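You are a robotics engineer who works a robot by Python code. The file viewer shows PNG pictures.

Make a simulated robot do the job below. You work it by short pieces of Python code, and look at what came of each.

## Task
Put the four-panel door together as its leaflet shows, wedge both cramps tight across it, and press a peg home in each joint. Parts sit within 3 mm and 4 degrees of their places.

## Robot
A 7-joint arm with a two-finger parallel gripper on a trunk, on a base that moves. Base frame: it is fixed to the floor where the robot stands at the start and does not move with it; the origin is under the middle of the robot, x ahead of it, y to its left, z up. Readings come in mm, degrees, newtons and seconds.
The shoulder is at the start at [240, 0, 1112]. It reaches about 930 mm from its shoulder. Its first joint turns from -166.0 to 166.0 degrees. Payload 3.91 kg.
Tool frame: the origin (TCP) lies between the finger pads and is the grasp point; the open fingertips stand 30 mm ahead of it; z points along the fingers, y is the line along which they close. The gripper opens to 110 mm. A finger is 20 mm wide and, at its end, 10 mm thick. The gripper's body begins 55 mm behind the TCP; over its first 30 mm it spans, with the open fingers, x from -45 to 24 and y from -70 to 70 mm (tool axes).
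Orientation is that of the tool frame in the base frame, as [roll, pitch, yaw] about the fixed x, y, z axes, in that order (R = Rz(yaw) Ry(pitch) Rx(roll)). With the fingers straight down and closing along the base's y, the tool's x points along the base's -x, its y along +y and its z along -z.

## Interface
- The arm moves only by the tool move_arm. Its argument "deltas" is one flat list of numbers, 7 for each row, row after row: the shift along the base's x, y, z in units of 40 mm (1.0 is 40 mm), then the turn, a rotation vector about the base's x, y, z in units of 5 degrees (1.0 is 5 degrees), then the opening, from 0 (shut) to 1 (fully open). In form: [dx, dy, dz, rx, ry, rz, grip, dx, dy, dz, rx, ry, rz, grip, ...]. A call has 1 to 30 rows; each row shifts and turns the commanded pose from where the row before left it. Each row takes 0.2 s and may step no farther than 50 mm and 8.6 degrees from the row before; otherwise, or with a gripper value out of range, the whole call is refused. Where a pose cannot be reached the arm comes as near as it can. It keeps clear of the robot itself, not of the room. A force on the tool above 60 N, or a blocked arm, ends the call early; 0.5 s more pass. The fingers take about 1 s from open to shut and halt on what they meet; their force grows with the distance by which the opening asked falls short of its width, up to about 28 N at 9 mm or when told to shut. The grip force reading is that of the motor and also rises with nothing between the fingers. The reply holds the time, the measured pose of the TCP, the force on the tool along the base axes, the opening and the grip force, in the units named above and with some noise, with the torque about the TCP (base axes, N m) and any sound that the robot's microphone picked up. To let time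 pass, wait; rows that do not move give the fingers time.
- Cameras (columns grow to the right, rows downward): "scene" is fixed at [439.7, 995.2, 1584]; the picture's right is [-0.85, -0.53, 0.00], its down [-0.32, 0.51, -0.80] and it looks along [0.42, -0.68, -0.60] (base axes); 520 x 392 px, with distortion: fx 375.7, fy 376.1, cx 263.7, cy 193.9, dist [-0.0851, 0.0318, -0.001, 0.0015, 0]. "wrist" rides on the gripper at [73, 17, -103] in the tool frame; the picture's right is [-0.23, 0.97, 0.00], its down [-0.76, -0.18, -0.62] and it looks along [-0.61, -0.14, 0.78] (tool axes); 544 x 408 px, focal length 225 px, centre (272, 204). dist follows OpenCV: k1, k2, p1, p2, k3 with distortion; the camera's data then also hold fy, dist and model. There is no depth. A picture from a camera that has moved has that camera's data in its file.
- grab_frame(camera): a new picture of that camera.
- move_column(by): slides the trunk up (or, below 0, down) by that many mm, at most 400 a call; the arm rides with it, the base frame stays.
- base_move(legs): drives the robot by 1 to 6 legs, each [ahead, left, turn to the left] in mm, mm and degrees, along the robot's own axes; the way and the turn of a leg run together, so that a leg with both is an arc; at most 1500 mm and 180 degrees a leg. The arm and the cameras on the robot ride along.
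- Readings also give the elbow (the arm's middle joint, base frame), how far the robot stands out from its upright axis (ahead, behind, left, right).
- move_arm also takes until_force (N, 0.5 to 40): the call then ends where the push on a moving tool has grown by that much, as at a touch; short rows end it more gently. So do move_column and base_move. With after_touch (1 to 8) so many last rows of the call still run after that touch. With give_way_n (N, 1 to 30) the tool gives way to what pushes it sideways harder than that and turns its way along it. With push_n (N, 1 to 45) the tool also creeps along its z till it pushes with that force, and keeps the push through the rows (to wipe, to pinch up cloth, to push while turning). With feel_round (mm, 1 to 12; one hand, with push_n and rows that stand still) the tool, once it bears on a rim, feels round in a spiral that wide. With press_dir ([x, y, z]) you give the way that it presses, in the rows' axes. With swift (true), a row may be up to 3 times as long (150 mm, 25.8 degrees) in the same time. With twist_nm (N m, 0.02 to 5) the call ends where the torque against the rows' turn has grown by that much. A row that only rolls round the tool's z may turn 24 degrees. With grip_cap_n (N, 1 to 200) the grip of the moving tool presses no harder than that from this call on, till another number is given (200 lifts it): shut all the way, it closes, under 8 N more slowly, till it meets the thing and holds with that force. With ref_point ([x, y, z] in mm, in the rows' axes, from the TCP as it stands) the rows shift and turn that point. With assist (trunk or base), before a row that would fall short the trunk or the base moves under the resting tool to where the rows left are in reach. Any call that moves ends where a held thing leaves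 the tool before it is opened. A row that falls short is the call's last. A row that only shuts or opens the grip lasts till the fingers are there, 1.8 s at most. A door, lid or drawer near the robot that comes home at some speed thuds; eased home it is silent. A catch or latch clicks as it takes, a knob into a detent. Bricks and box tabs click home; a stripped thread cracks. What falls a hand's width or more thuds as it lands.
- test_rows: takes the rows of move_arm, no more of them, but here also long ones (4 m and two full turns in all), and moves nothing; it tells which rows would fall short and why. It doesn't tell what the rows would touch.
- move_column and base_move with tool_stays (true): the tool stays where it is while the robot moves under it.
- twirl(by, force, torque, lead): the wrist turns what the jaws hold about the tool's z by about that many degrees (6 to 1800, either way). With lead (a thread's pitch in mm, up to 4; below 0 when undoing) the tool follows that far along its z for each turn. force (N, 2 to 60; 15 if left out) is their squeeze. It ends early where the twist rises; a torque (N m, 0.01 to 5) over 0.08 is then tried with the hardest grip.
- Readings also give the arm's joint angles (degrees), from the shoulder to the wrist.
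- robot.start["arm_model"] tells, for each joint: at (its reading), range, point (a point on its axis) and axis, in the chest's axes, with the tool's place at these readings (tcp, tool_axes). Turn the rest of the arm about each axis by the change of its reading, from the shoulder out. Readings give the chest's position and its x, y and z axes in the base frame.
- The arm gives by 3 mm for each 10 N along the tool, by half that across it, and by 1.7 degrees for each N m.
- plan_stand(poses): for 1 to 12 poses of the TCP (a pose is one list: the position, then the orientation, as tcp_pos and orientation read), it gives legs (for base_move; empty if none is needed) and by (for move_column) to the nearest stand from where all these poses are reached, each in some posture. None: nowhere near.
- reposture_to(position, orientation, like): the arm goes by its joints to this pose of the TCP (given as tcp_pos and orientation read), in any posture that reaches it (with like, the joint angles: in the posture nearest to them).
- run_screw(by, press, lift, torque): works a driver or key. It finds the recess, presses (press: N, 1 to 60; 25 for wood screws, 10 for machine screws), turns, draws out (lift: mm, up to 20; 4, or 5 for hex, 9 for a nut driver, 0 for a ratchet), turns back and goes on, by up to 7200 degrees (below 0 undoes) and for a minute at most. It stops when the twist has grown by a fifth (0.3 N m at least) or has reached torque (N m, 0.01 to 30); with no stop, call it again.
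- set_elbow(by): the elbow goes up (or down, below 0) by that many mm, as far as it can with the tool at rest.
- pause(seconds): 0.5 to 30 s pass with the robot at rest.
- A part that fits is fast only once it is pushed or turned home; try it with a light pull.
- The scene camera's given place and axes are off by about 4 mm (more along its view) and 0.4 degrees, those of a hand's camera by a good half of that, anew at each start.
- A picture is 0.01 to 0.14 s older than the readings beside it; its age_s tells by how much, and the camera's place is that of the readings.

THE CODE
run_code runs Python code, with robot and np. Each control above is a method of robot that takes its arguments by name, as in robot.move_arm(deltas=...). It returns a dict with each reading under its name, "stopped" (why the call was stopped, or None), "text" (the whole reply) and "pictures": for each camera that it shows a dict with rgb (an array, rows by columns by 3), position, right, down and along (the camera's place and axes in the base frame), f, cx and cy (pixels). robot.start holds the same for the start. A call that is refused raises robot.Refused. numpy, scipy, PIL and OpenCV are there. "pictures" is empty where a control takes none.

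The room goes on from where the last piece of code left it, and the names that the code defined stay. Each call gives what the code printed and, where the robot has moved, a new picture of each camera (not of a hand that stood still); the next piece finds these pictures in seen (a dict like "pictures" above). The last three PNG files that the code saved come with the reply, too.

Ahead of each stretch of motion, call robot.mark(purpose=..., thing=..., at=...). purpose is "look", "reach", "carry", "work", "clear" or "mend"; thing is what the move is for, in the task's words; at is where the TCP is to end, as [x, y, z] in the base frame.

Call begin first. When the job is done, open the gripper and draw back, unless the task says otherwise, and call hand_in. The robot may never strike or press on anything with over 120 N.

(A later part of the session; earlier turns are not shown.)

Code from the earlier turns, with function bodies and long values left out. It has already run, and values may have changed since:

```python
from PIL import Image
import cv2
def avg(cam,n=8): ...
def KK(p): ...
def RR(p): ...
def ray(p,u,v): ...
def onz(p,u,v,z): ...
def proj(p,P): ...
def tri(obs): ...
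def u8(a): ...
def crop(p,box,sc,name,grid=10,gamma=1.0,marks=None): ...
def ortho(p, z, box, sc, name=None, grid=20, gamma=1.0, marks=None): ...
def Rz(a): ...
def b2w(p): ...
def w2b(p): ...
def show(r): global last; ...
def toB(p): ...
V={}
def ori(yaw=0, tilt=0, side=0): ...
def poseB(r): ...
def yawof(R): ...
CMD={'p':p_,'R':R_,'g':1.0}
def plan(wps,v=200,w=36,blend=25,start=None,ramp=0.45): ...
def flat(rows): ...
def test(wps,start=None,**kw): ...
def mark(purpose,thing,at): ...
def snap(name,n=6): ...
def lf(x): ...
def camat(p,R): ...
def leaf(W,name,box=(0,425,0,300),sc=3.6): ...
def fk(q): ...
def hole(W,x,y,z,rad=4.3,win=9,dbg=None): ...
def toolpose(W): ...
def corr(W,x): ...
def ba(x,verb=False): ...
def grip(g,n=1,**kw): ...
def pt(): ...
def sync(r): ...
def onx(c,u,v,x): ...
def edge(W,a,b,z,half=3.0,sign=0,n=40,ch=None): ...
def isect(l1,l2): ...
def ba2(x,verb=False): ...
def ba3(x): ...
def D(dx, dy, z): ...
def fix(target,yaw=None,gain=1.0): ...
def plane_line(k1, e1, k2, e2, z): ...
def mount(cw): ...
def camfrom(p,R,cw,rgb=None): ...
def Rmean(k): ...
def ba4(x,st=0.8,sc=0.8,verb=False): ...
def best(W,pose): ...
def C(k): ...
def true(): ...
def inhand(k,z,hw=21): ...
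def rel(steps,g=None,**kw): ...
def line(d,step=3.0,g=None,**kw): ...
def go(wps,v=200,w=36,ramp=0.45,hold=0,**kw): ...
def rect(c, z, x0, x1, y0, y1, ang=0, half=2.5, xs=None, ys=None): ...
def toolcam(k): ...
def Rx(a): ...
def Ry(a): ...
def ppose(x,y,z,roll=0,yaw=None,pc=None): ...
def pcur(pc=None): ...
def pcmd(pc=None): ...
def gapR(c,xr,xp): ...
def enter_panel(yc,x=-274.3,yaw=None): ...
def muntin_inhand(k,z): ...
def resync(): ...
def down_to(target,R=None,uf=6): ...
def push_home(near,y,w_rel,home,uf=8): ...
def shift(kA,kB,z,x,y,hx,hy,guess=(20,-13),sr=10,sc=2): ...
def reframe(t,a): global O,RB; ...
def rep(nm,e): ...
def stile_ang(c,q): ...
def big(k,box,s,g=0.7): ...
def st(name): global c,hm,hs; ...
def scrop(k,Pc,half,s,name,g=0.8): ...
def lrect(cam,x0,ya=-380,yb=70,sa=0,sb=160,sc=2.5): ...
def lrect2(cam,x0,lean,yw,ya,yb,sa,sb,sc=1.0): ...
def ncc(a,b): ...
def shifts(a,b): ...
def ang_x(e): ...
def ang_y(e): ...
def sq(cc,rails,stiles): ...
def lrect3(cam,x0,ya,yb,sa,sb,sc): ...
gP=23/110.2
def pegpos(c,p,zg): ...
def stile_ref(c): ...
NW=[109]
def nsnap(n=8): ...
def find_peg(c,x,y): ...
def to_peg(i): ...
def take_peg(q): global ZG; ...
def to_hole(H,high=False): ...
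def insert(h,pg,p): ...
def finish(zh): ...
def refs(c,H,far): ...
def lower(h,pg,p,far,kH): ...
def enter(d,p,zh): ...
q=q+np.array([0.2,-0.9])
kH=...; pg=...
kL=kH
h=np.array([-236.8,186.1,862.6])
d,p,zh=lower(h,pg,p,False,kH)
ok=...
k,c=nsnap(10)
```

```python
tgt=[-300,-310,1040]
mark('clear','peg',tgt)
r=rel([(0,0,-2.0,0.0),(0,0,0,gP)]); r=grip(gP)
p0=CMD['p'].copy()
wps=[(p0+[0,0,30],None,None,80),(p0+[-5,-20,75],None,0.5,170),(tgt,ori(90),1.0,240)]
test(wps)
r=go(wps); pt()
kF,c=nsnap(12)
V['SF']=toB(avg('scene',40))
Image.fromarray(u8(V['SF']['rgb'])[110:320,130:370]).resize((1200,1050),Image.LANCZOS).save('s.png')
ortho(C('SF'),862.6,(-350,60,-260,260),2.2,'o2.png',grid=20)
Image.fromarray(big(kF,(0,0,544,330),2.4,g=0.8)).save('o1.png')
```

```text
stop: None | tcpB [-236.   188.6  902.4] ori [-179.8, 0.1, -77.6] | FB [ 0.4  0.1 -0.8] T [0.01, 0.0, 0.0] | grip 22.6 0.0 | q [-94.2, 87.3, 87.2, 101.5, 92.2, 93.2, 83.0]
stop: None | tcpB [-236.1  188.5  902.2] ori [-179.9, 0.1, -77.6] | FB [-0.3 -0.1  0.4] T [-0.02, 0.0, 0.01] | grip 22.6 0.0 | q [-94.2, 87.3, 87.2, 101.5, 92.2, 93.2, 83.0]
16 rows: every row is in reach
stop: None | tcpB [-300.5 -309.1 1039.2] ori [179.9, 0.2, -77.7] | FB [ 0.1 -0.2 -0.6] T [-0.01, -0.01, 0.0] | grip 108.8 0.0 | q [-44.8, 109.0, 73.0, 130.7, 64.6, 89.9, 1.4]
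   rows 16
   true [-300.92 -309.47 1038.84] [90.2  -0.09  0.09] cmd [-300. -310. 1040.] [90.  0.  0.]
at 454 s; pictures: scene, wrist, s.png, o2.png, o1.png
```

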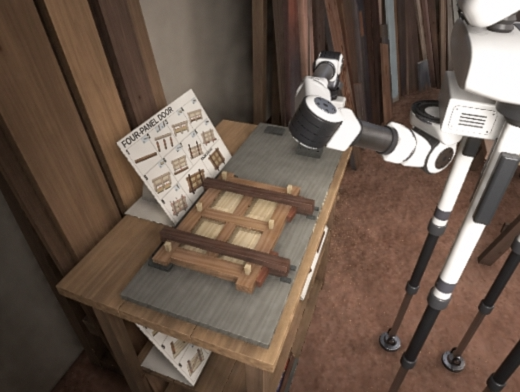

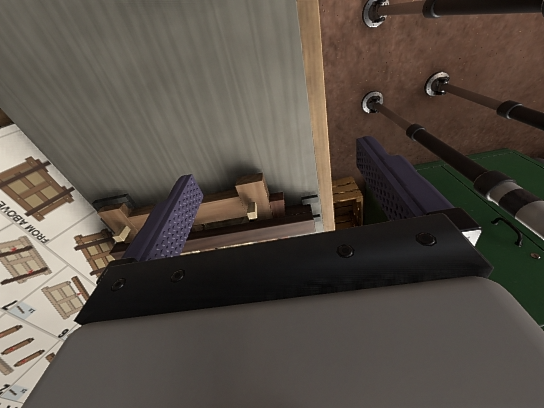

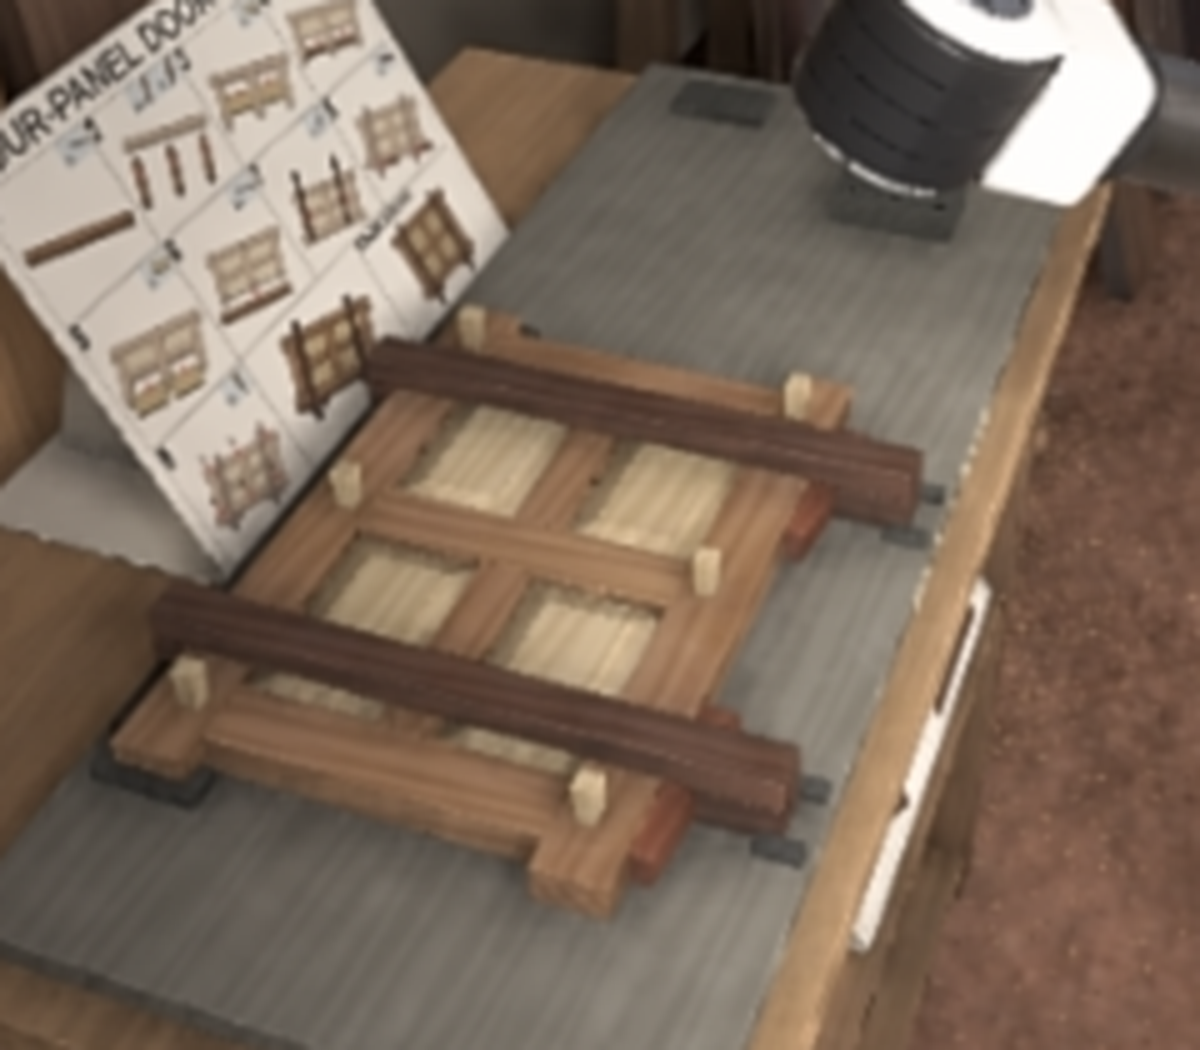

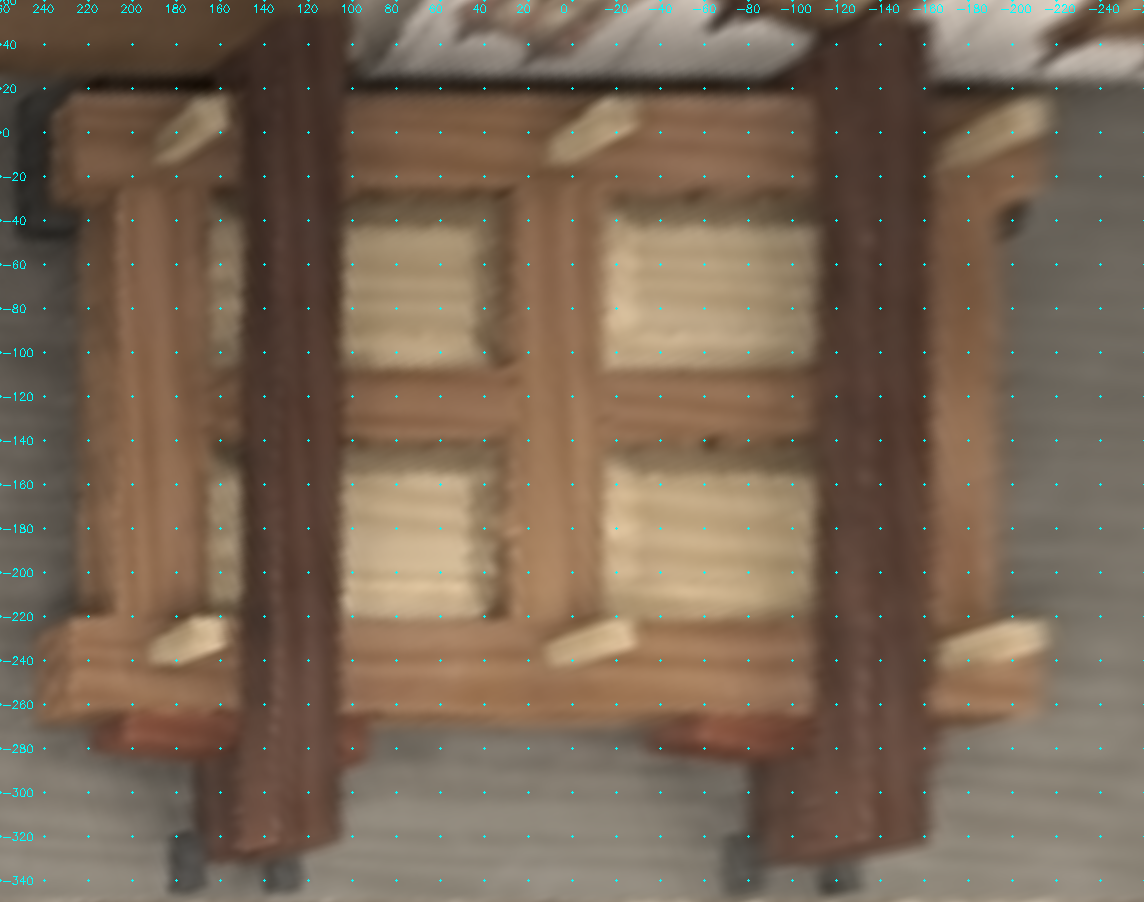

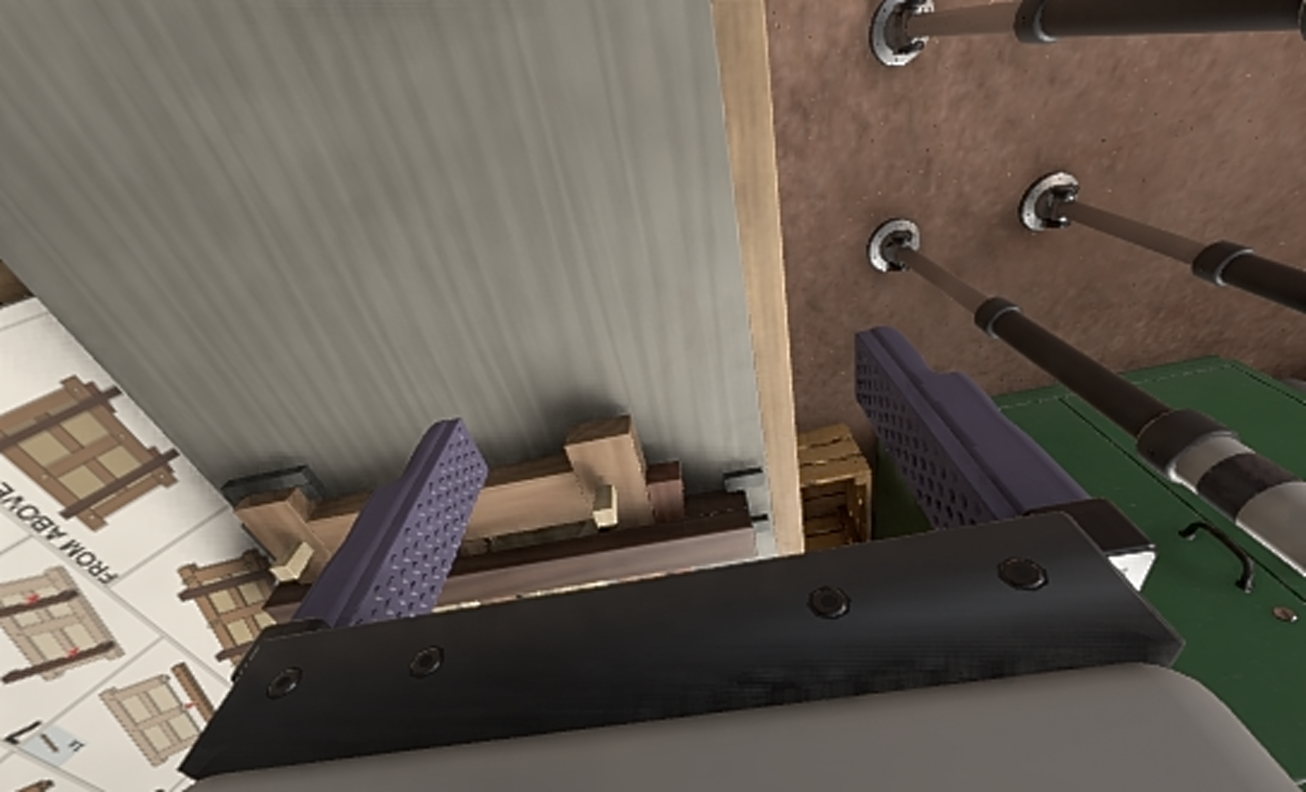

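```python
for nm,z,x,y,hx,hy in [('R wedge tip',850,-273,-60,12,22),('L wedge tip',850,-273,205,12,18),('near stile L end',850,-243,228,28,14),('far stile L end',850,-5,230,26,12),('L guide',846,-329,162,18,14),('L cramp near',870,-305,140,30,30)]:
    s,m=shift('S32','SF',z,x,y,hx,hy,guess=(0,0),sr=6,sc=3); print('  ',nm,s.round(2),round(m,3))
poses={k:V[k]['pose'][0].round(0) for k in V if k.startswith('W') and int(k[1:])>=105}
print(poses)
kfm=[k for k,v in poses.items() if abs(v[0]+10)<5 and abs(v[1]-6)<5 and v[2]>935][0]
knm=[k for k,v in poses.items() if abs(v[0]+238)<5 and abs(v[1]-6)<5 and v[2]>933][0]
kfl=[k for k,v in poses.items() if abs(v[0]+10)<5 and abs(v[1]-184)<5 and v[2]>935][0]
a=ortho(C(kfm),858,(-240,0,-90,170),2.6,grid=20,gamma=0.8); b=ortho(C(knm),858,(-240,0,-90,170),2.6,grid=20,gamma=0.8)
Image.fromarray(np.hstack([a,b])).save('o1.png')
a=ortho(C(kfl),883.3,(-350,50,90,220),2.6,grid=20,gamma=0.7); b=ortho(C(kL),883.3,(-350,50,90,220),2.6,grid=20,gamma=0.7); d=ortho(C('W105'),883.3,(-350,50,-210,-80),2.6,grid=20,gamma=0.7)
Image.fromarray(np.hstack([a,b,d])).save('o2.png')
Image.fromarray(np.hstack([big(knm,(0,160,90,250),7,g=0.8),big(kL,(0,160,90,250),7,g=0.8)])).save('o3.png')
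```

```text
R wedge tip [0.21 0.27] 0.922
   L wedge tip [-0.65 -3.36] 0.943
   near stile L end [-0.68 -0.68] 0.967
   far stile L end [-0.28  0.04] 0.996
   L guide [ 0.06 -0.03] 0.998
   L cramp near [-0.1  -0.13] 0.994
{'W105': array([-238., -171.,  944.]), 'W106': array([-240., -171.,  925.]), 'W107': array([-240., -171.,  906.]), 'W108': array([-239., -172.,  899.]), 'W109': array([-229., -462.,  925.]), 'W110': array([ -10., -172.,  935.]), 'W111': array([ -11., -173.,  897.]), 'W112': array([-190., -462.,  924.]), 'W113': array([-11.,   6., 940.]), 'W114': array([ -9.,   8., 922.]), 'W115': array([ -8.,   7., 902.]), 'W116': array([-192., -498.,  923.]), 'W117': array([-10., 183., 937.]), 'W118': array([ -9., 186., 926.]), 'W119': array([ -9., 188., 900.]), 'W120': array([-230., -497.,  923.]), 'W121': array([-238.,    7.,  936.]), 'W122': array([-238.,    7.,  929.]), 'W123': array([-238.,    7.,  898.]), 'W124': array([-264., -500.,  923.]), 'W125': array([-236.,  185.,  938.]), 'W126': array([-238.,  185.,  925.]), 'W127': array([-236.,  188.,  902.]), 'W128': array([-301., -309., 1039.])}
at 454 s; pictures: o1.png, o2.png, o3.png
```

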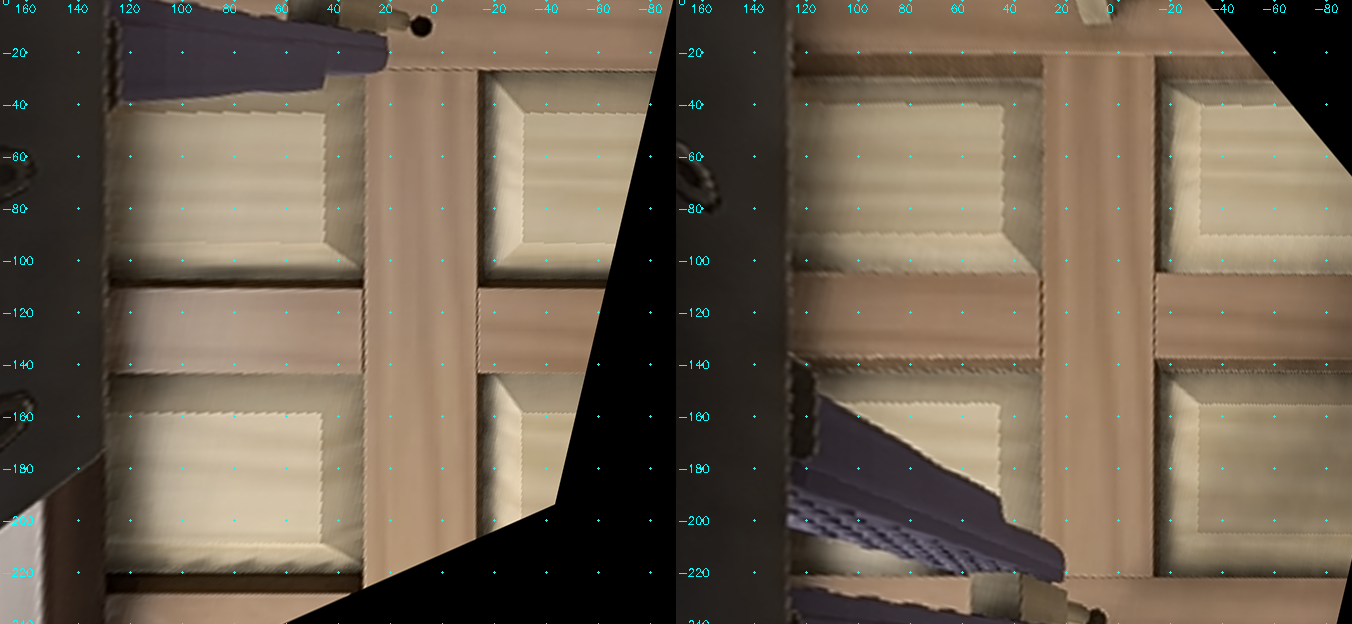

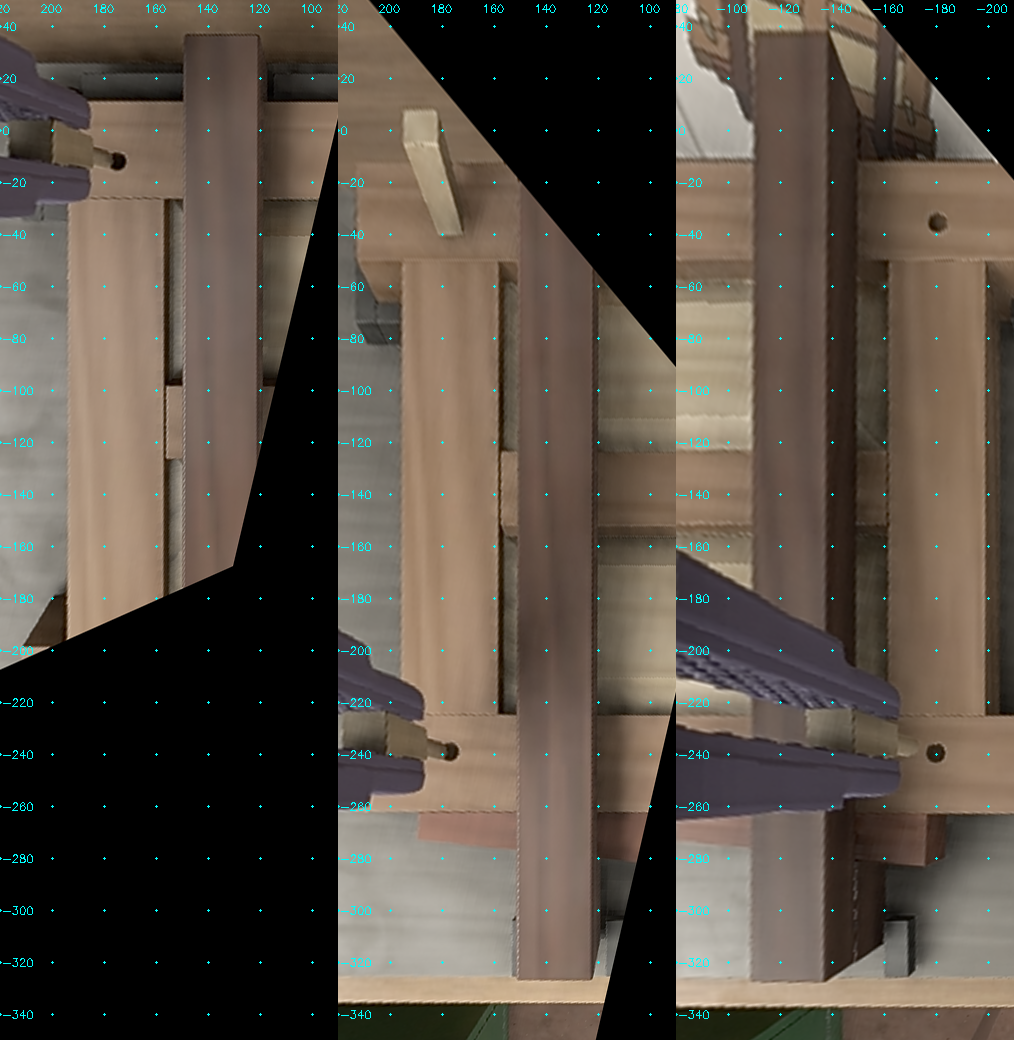

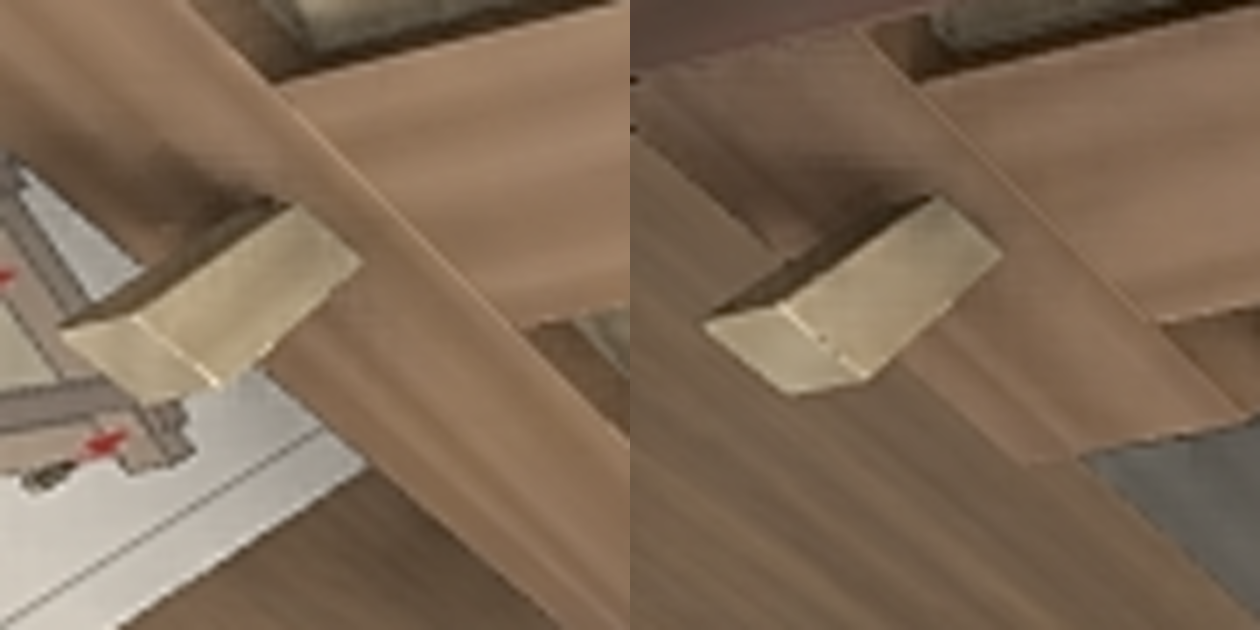

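```python
names=['S28','S29','S30','S31','S32','S33','S34','S35','SF']
ims=[]
for k in names:
    o=ortho(C(k),850,(-295,-250,170,240),5,grid=10,gamma=0.8); cv2.putText(o,k,(270,215),0,0.7,(255,255,0),2); ims.append(o)
    s,m=shift('S32',k,850,-276,205,9,16,guess=(0,0),sr=7,sc=3); s2,m2=shift('S32',k,850,-273,-60,12,22,guess=(0,0),sr=7,sc=3)
    print(k,'L',s.round(2),round(m,3),'R',s2.round(2),round(m2,3))
Image.fromarray(np.vstack([np.hstack(ims[i:i+3]) for i in (0,3,6)])).save('o1.png')
ims=[ortho(C(k),860.5,(-300,-250,70,220),6,grid=10,gamma=0.8) for k in ('W121','W125','W126','W127')]
Image.fromarray(np.vstack(ims)).save('o2.png')
```

```text
S28 L [-1.01 -3.61] 0.923 R [7. 7.] 0.37
S29 L [-0.27 -0.71] 0.978 R [7. 7.] 0.315
S30 L [0.36 3.16] 0.988 R [7. 7.] 0.288
S31 L [0.07 0.44] 0.991 R [0.33 0.09] 0.965
S32 L [-0.  0.] 1.0 R [-0.  0.] 1.0
S33 L [-0.07 -0.1 ] 0.998 R [0.02 0.43] 0.979
S34 L [ 0.15 -0.07] 0.99 R [-0.12  0.75] 0.984
S35 L [-0.   -0.68] 0.996 R [-0.01  0.11] 0.985
SF L [-1.19 -3.32] 0.956 R [0.21 0.27] 0.922
at 454 s; pictures: o1.png, o2.png
```

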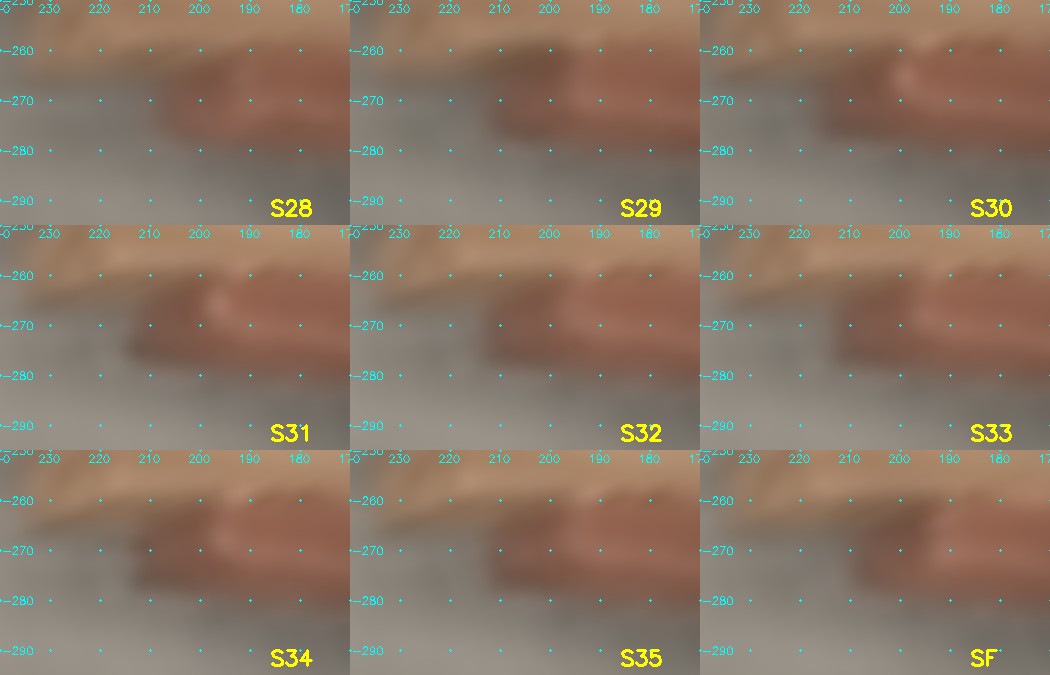

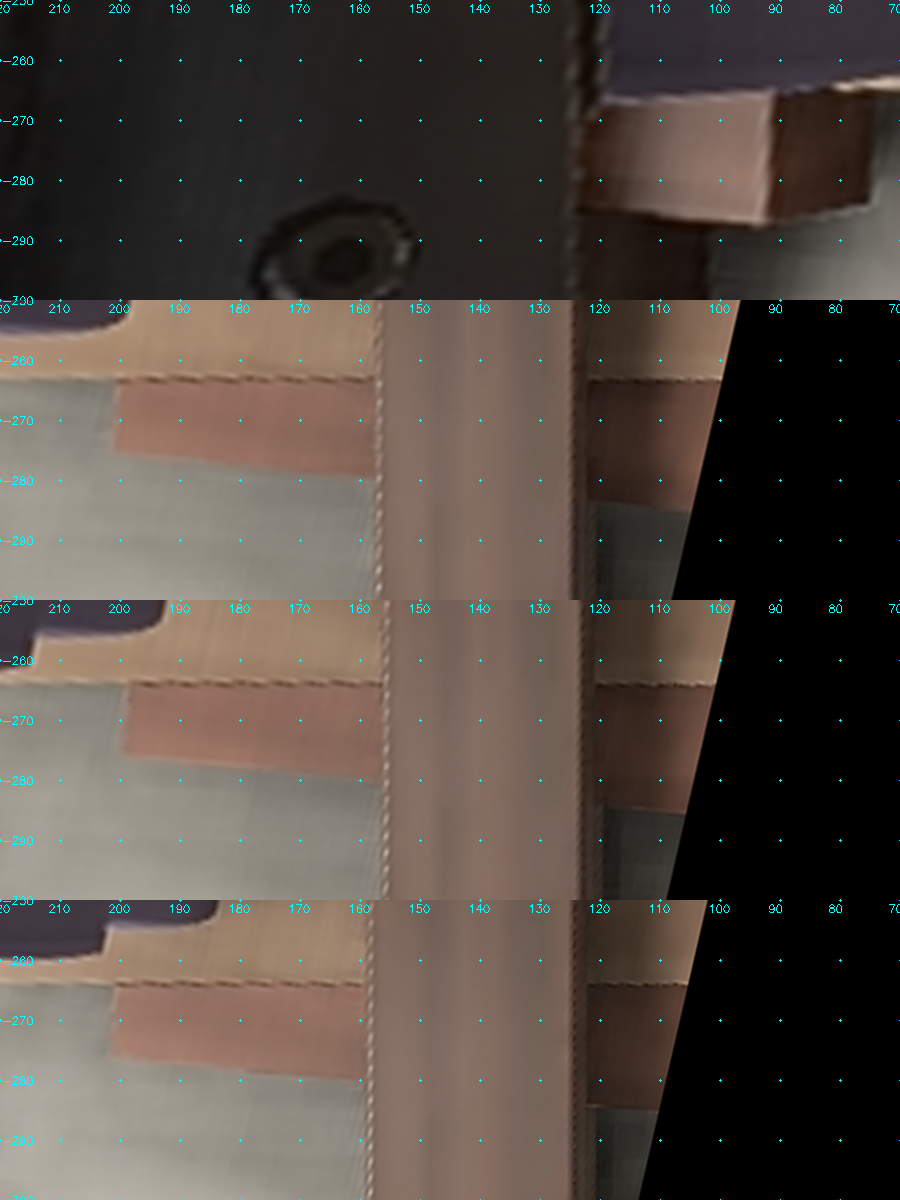

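```python
ims=[ortho(C(k),860.5,(-300,-215,-225,-130),7,grid=10,gamma=0.7) for k in ('W105','W128')]
Image.fromarray(np.hstack(ims)).save('o1.png')
ims=[ortho(C(k),860.5,(-300,-215,-80,25),6,grid=10,gamma=0.7) for k in ('W100','W121')]
Image.fromarray(np.hstack(ims)).save('o2.png')
ims=[]
for k in ['S32','S35','SF']:
    o=ortho(C(k),850,(-295,-250,-100,-30),6,grid=10,gamma=0.8); cv2.putText(o,k,(330,255),0,0.7,(255,255,0),2); ims.append(o)
Image.fromarray(np.hstack(ims)).save('o3.png')
for k in ('W105','W108','W128'):
    cc=C(k); a=edge(cc,(-267,-168),(-284,-167.2),860.5,half=5,sign=1,n=16); b=edge(cc,(-258,-212.5),(-226,-212.5),862.6,half=3,n=20)
    print(k,a[0].round(1),a[1].round(1),b[0].round(1))
```

```text
W105 [-266.9 -165.1] [-283.9 -164.3] [-258.  -212.4]
W108 [-266.9 -166.7] [-283.9 -165.9] [-258.  -213.4]
W128 [-266.9 -166.9] [-284.  -166.7] [-258.  -212.7]
at 454 s; pictures: o1.png, o2.png, o3.png
```

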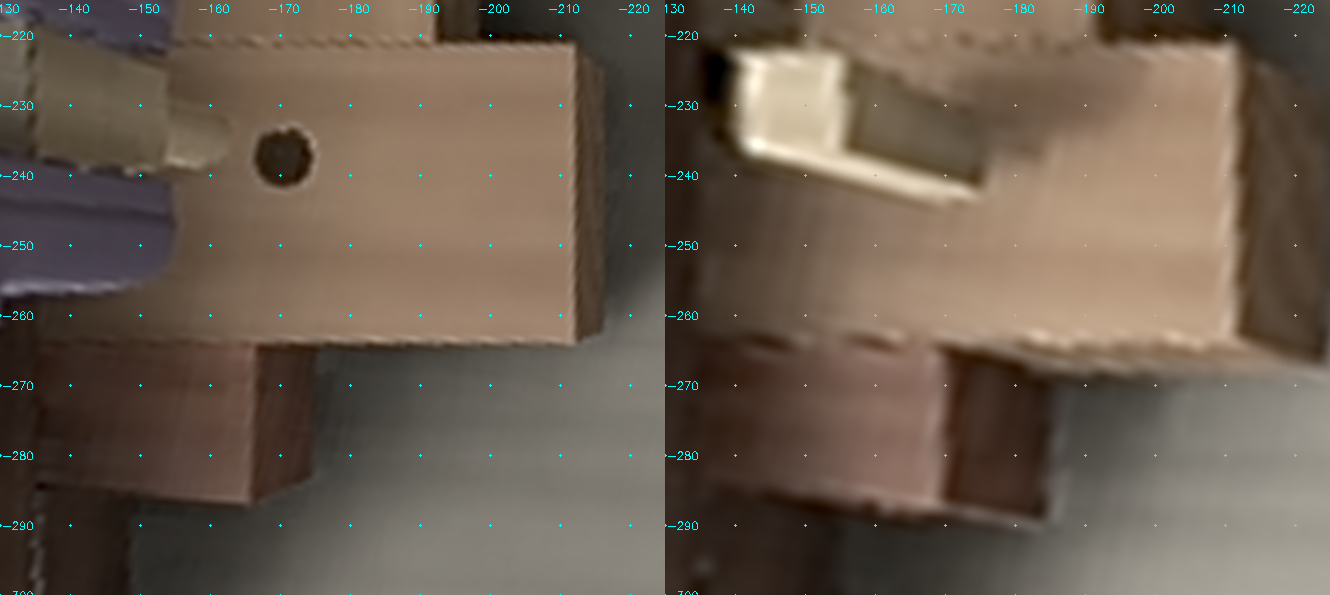

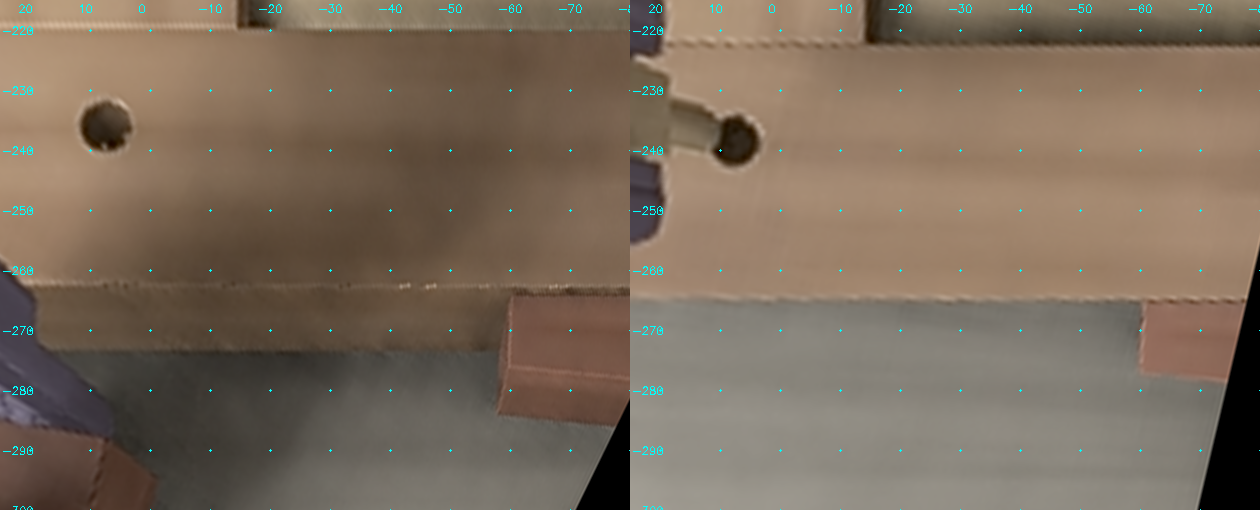

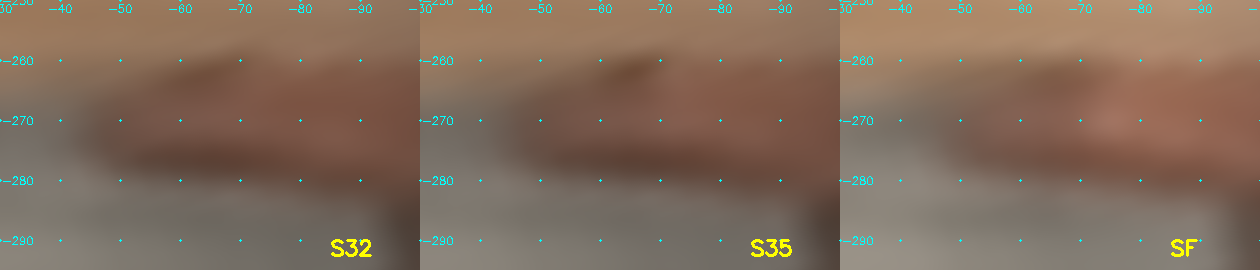

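```python
R=ori(87.0)
mark('mend','right wedge',[-279.5,-176,874])
wps=[([-280,-200,935],R,0.02,200),([-279.8,-188,918],None,0.02,90),([-279.8,-188,899],None,0.02,60)]
r=go(wps); p,_=pt()
k,c=nsnap(); e=edge(c,(-263.7,-208),(-263.7,-196),862.6,half=3,n=14); print('stile face',e[0].round(1),'finger side',round(p[0]+11.3,1),'grip',r['grip_width'])
if r['grip_width']<6 and e[0][0]-(p[0]+11.3)>2 and p[1]<-184:
    CMD['p']=p.copy(); dz=874-p[2]
    r=rel([(0,0,dz/5)]*5+[(0,3,0)]*2+[(0,1.8,0)]*4+[(0,1.2,0)]*9+[(0,0,0)]*2,until_force=26); p,_=pt(); print('thick end at',p[1]+10)
    V['SG']=toB(avg('scene',30)); shifts('SF','SG')
```

```text
stop: None | tcpB [-278.  -186.2  899.9] ori [180.0, 0.0, -80.8] | FB [ 0.2 -1.1  0.1] T [-0.01, -0.01, 0.0] | grip 2.4 0.0 | q [-64.4, 96.4, 93.6, 137.4, 88.2, 82.8, 20.6]
   rows 9
   true [-278.22 -186.68  899.96] [87.04  0.06  0.05] cmd [-279.8 -188.   899. ] [87.  0.  0.]
stile face [-264.3 -208. ] finger side -266.9 grip 2.4
stop: stopped in row 17: the force on the tool changed by as much as was asked; the commanded pose now lies on the row's line, as far along as the tool got | tcpB [-278.6 -177.2  873.6] ori [-179.8, -1.2, -81.3] | FB [ 2.3 -5.9  1.3] T [-0.01, -0.01, -0.02] | grip 2.2 0.0 | q [-66.5, 94.7, 97.8, 137.5, 92.3, 80.1, 23.0]
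   true [-278.87 -176.38  874.2 ] [86.55  1.2  -0.13] cmd [-278.22 -176.38  874.  ] [87.  0.  0.]
thick end at -166.38314135833133
   near stile L end [0.17 0.23] 0.986
   near L hole [0.1  0.13] 0.997
   far stile L end [ 0.33 -0.04] 0.997
   mid hole near [-0.4   0.42] 0.992
   L guide [-0.15 -0.06] 0.997
   board corner [0.   0.06] 0.998
   L cramp near [-0.21  0.08] 0.994
at 461 s; pictures: scene, wrist
```

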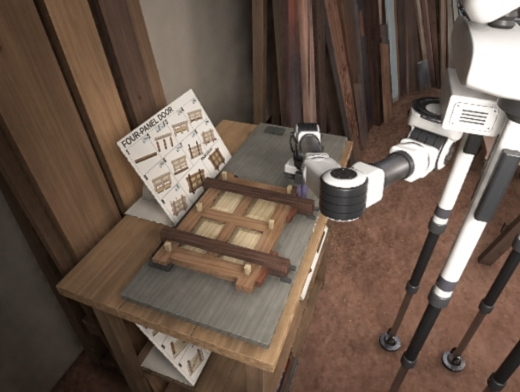

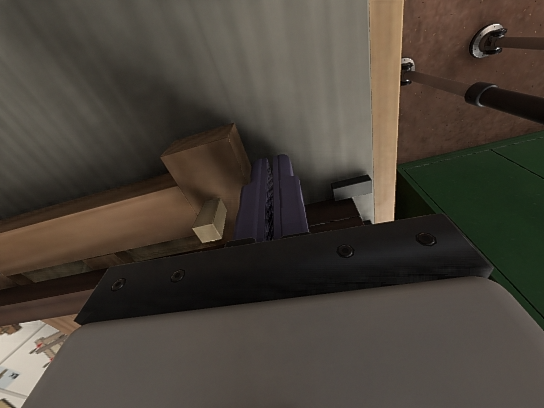

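```python
mark('mend','left wedge',[-278,85,874])
p0=CMD['p'].copy()
wps=[(p0+[-1,-9,2],None,None,50),(p0+[-2,-12,35],None,None,110),(p0+[-2,0,58],None,None,130),([-279.5,58,930],R,None,220),([-279.5,73,918],None,None,90),([-279.5,73,899],None,None,60)]
r=go(wps); p,_=pt()
k,c=nsnap(); e=edge(c,(-263.5,22),(-263.5,50),862.6,half=3,n=14); print('stile face',e[0].round(1),'finger side',round(p[0]+11.3,1),'grip',r['grip_width'])
if r['grip_width']<6 and e[0][0]-(p[0]+11.3)>2 and p[1]<77:
    CMD['p']=p.copy(); dz=874-p[2]
    r=rel([(0,0,dz/5)]*5+[(0,3,0)]*2+[(0,1.8,0)]*4+[(0,1.2,0)]*10+[(0,0,0)]*2,until_force=26); p,_=pt(); print('thick end at',p[1]+10)
    V['SH']=toB(avg('scene',30)); shifts('SG','SH')
    print('L wedge vs S32',shift('S32','SH',850,-276,205,9,16,guess=(0,0),sr=7,sc=3))
```

```text
stop: None | tcpB [-278.3   71.9  898. ] ori [-179.9, 0.2, -80.7] | FB [0.7 0.4 0. ] T [0.01, 0.07, 0.01] | grip 2.4 0.0 | q [-97.4, 94.0, 93.8, 123.7, 88.9, 84.6, 67.2]
   rows 14
   true [-278.56   71.31  897.97] [87.05 -0.11 -0.08] cmd [-279.5   73.   899. ] [87.  0.  0.]
stile face [-262.3   22. ] finger side -267.3 grip 2.4
stop: stopped in row 19: the force on the tool changed by as much as was asked; the commanded pose now lies on the row's line, as far along as the tool got | tcpB [-279.9   85.6  874.2] ori [-180.0, -0.8, -80.9] | FB [ 0.4 -5.7  0.3] T [-0.07, -0.02, 0.03] | grip 2.4 0.2 | q [-97.9, 92.4, 96.7, 121.6, 90.6, 82.8, 70.0]
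   true [-280.42   84.55  873.63] [86.98  0.88  0.09] cmd [-278.56   84.55  874.  ] [87.  0.  0.]
thick end at 94.55086040114742
   near stile L end [0.06 0.7 ] 0.975
   near L hole [0.33 0.28] 0.994
   far stile L end [0.1  0.12] 0.998
   mid hole near [-3.88 -6.  ] 0.069
   L guide [0.16 0.14] 0.998
   board corner [-0.    0.03] 0.998
   L cramp near [0.36 0.02] 0.938
L wedge vs S32 (array([-0.06066576, -0.31848563]), 0.9925369620323181)
at 468 s; pictures: scene, wrist
```

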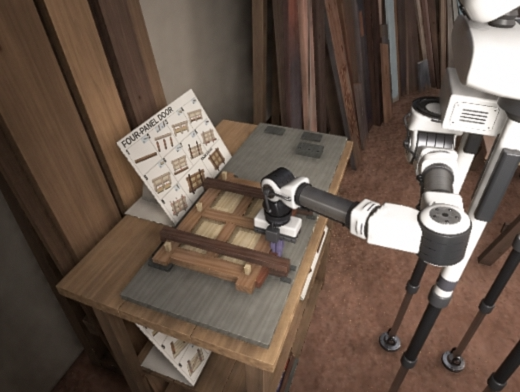

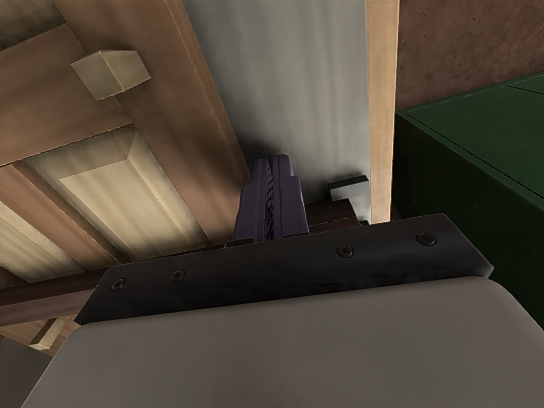

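```python
tgt=[-300,-60,1050]
mark('clear','wedge',tgt)
p0=CMD['p'].copy()
wps=[(p0+[-1,-9,2],None,None,50),(p0+[-3,-14,40],None,None,110),(p0+[-6,-30,75],None,0.1,160),(tgt,ori(90),1.0,200)]
r=go(wps); pt()
kZ,c=nsnap(12)
V['SZ']=toB(avg('scene',30))
Image.fromarray(u8(V['SZ']['rgb'])[110:320,130:370]).resize((1200,1050),Image.LANCZOS).save('s.png')
ortho(c,862.6,(-350,60,-150,260),2.4,'o1.png',grid=20,gamma=0.8)
print('L wedge vs S32',shift('S32','SZ',850,-276,205,9,16,guess=(0,0),sr=7,sc=3)); shifts('S32','SZ')
```

```text
stop: None | tcpB [-301.8  -59.5 1049.7] ori [-179.8, 0.2, -77.7] | FB [-0.2 -0.6  0.1] T [-0.01, 0.01, 0.01] | grip 110.0 0.0 | q [-90.5, 107.6, 70.9, 133.2, 64.4, 91.1, 44.4]
   rows 10
   true [-301.73  -59.31 1050.2 ] [90.06 -0.12 -0.18] cmd [-300.  -60. 1050.] [90.  0.  0.]
L wedge vs S32 (array([ 0.02499959, -0.60898241]), 0.9895898699760437)
   near stile L end [-0.12 -0.28] 0.988
   near L hole [-6. -6.] 0.277
   far stile L end [0.25 0.07] 0.996
   mid hole near [6. 6.] 0.136
   L guide [ 0.04 -0.01] 0.996
   board corner [-0.03  0.04] 0.998
   L cramp near [-0.32  0.16] 0.993
at 471 s; pictures: scene, wrist, s.png, o1.png
```

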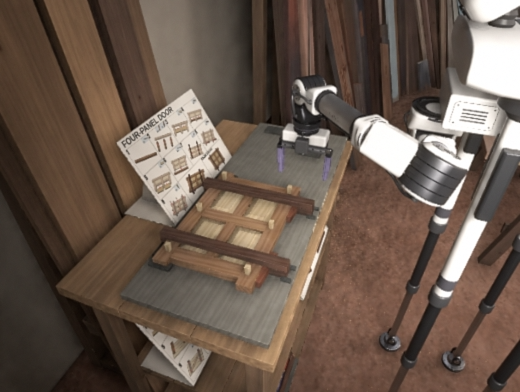

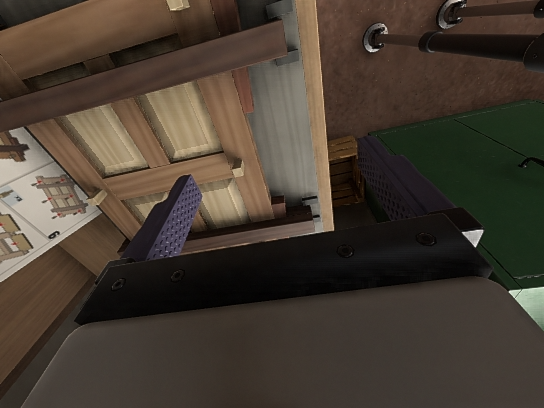

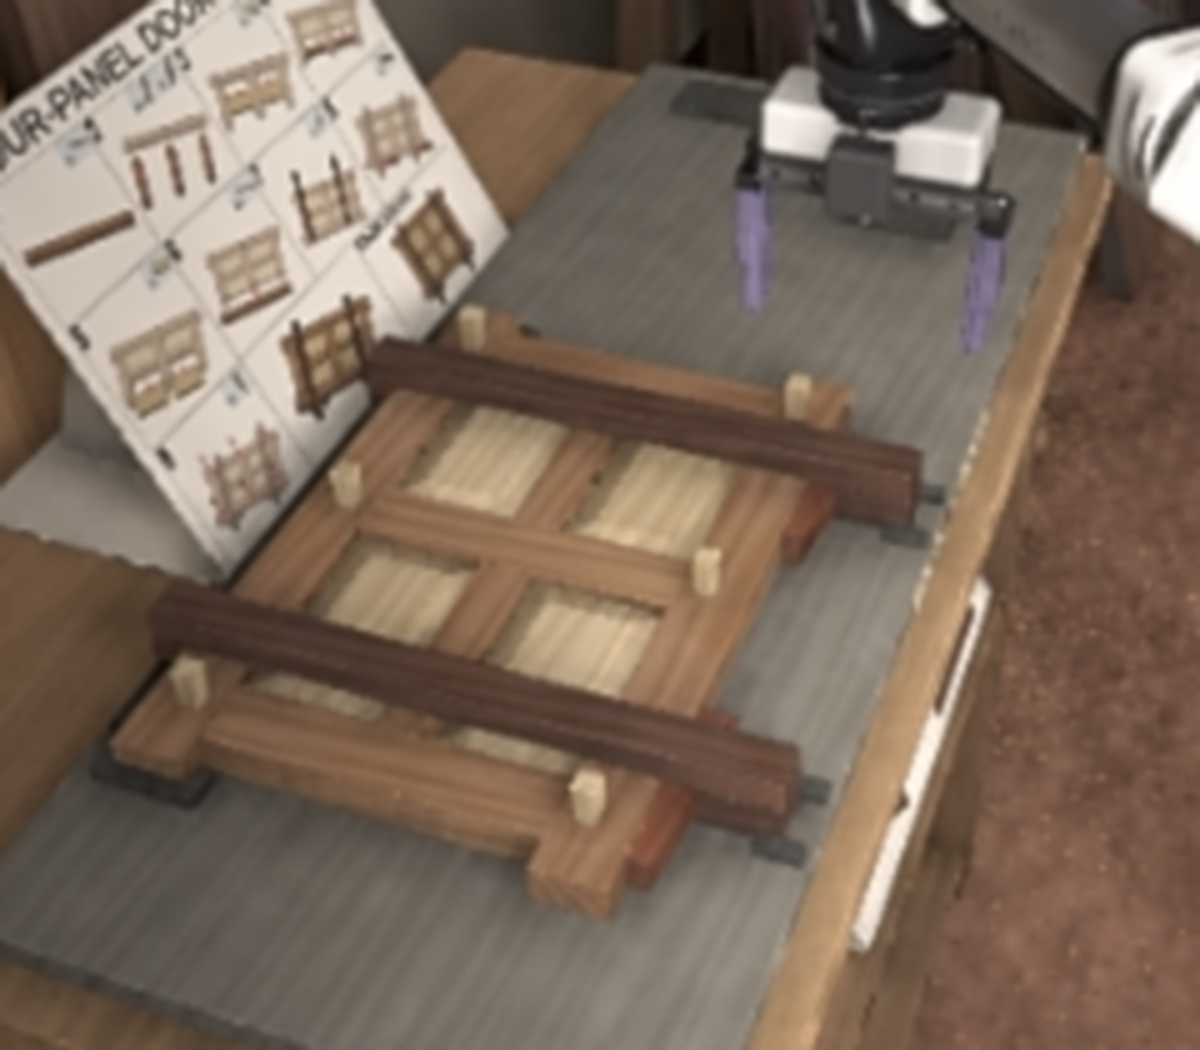

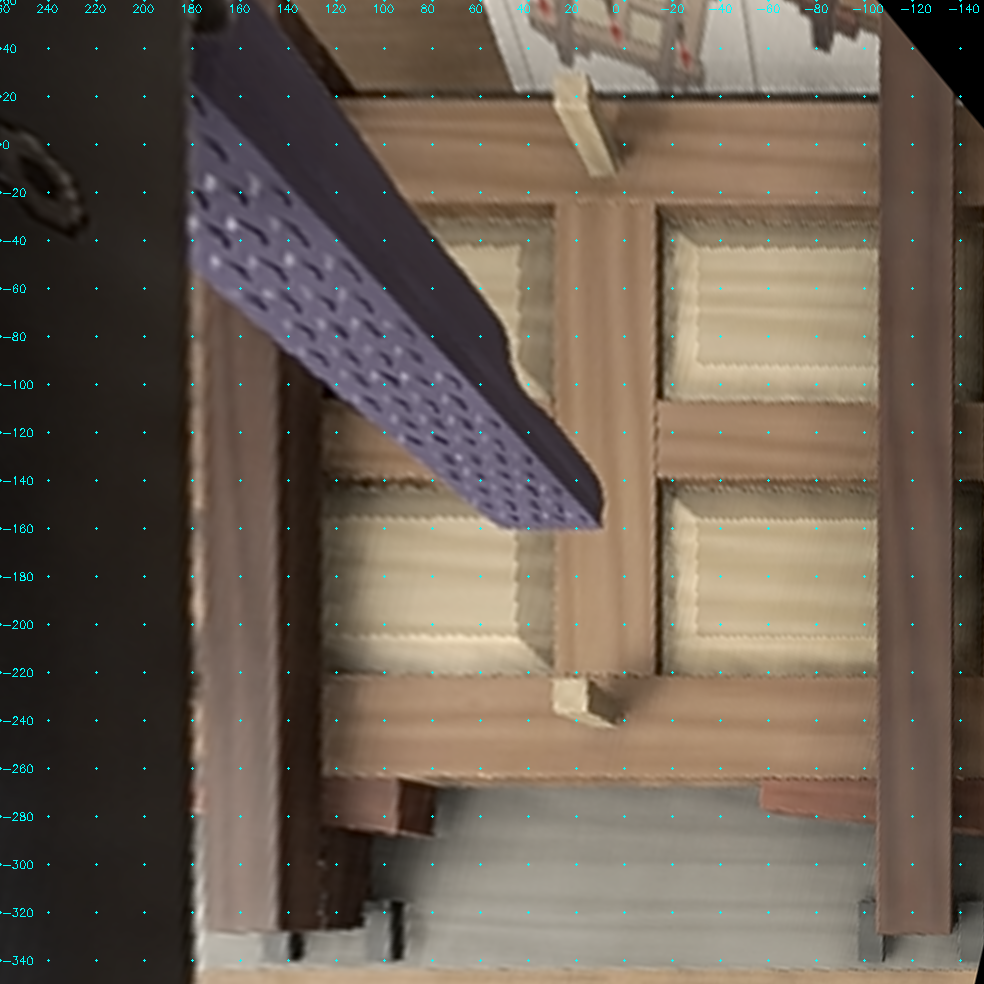

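Request:
hand_in()

```text
Handed in.
```

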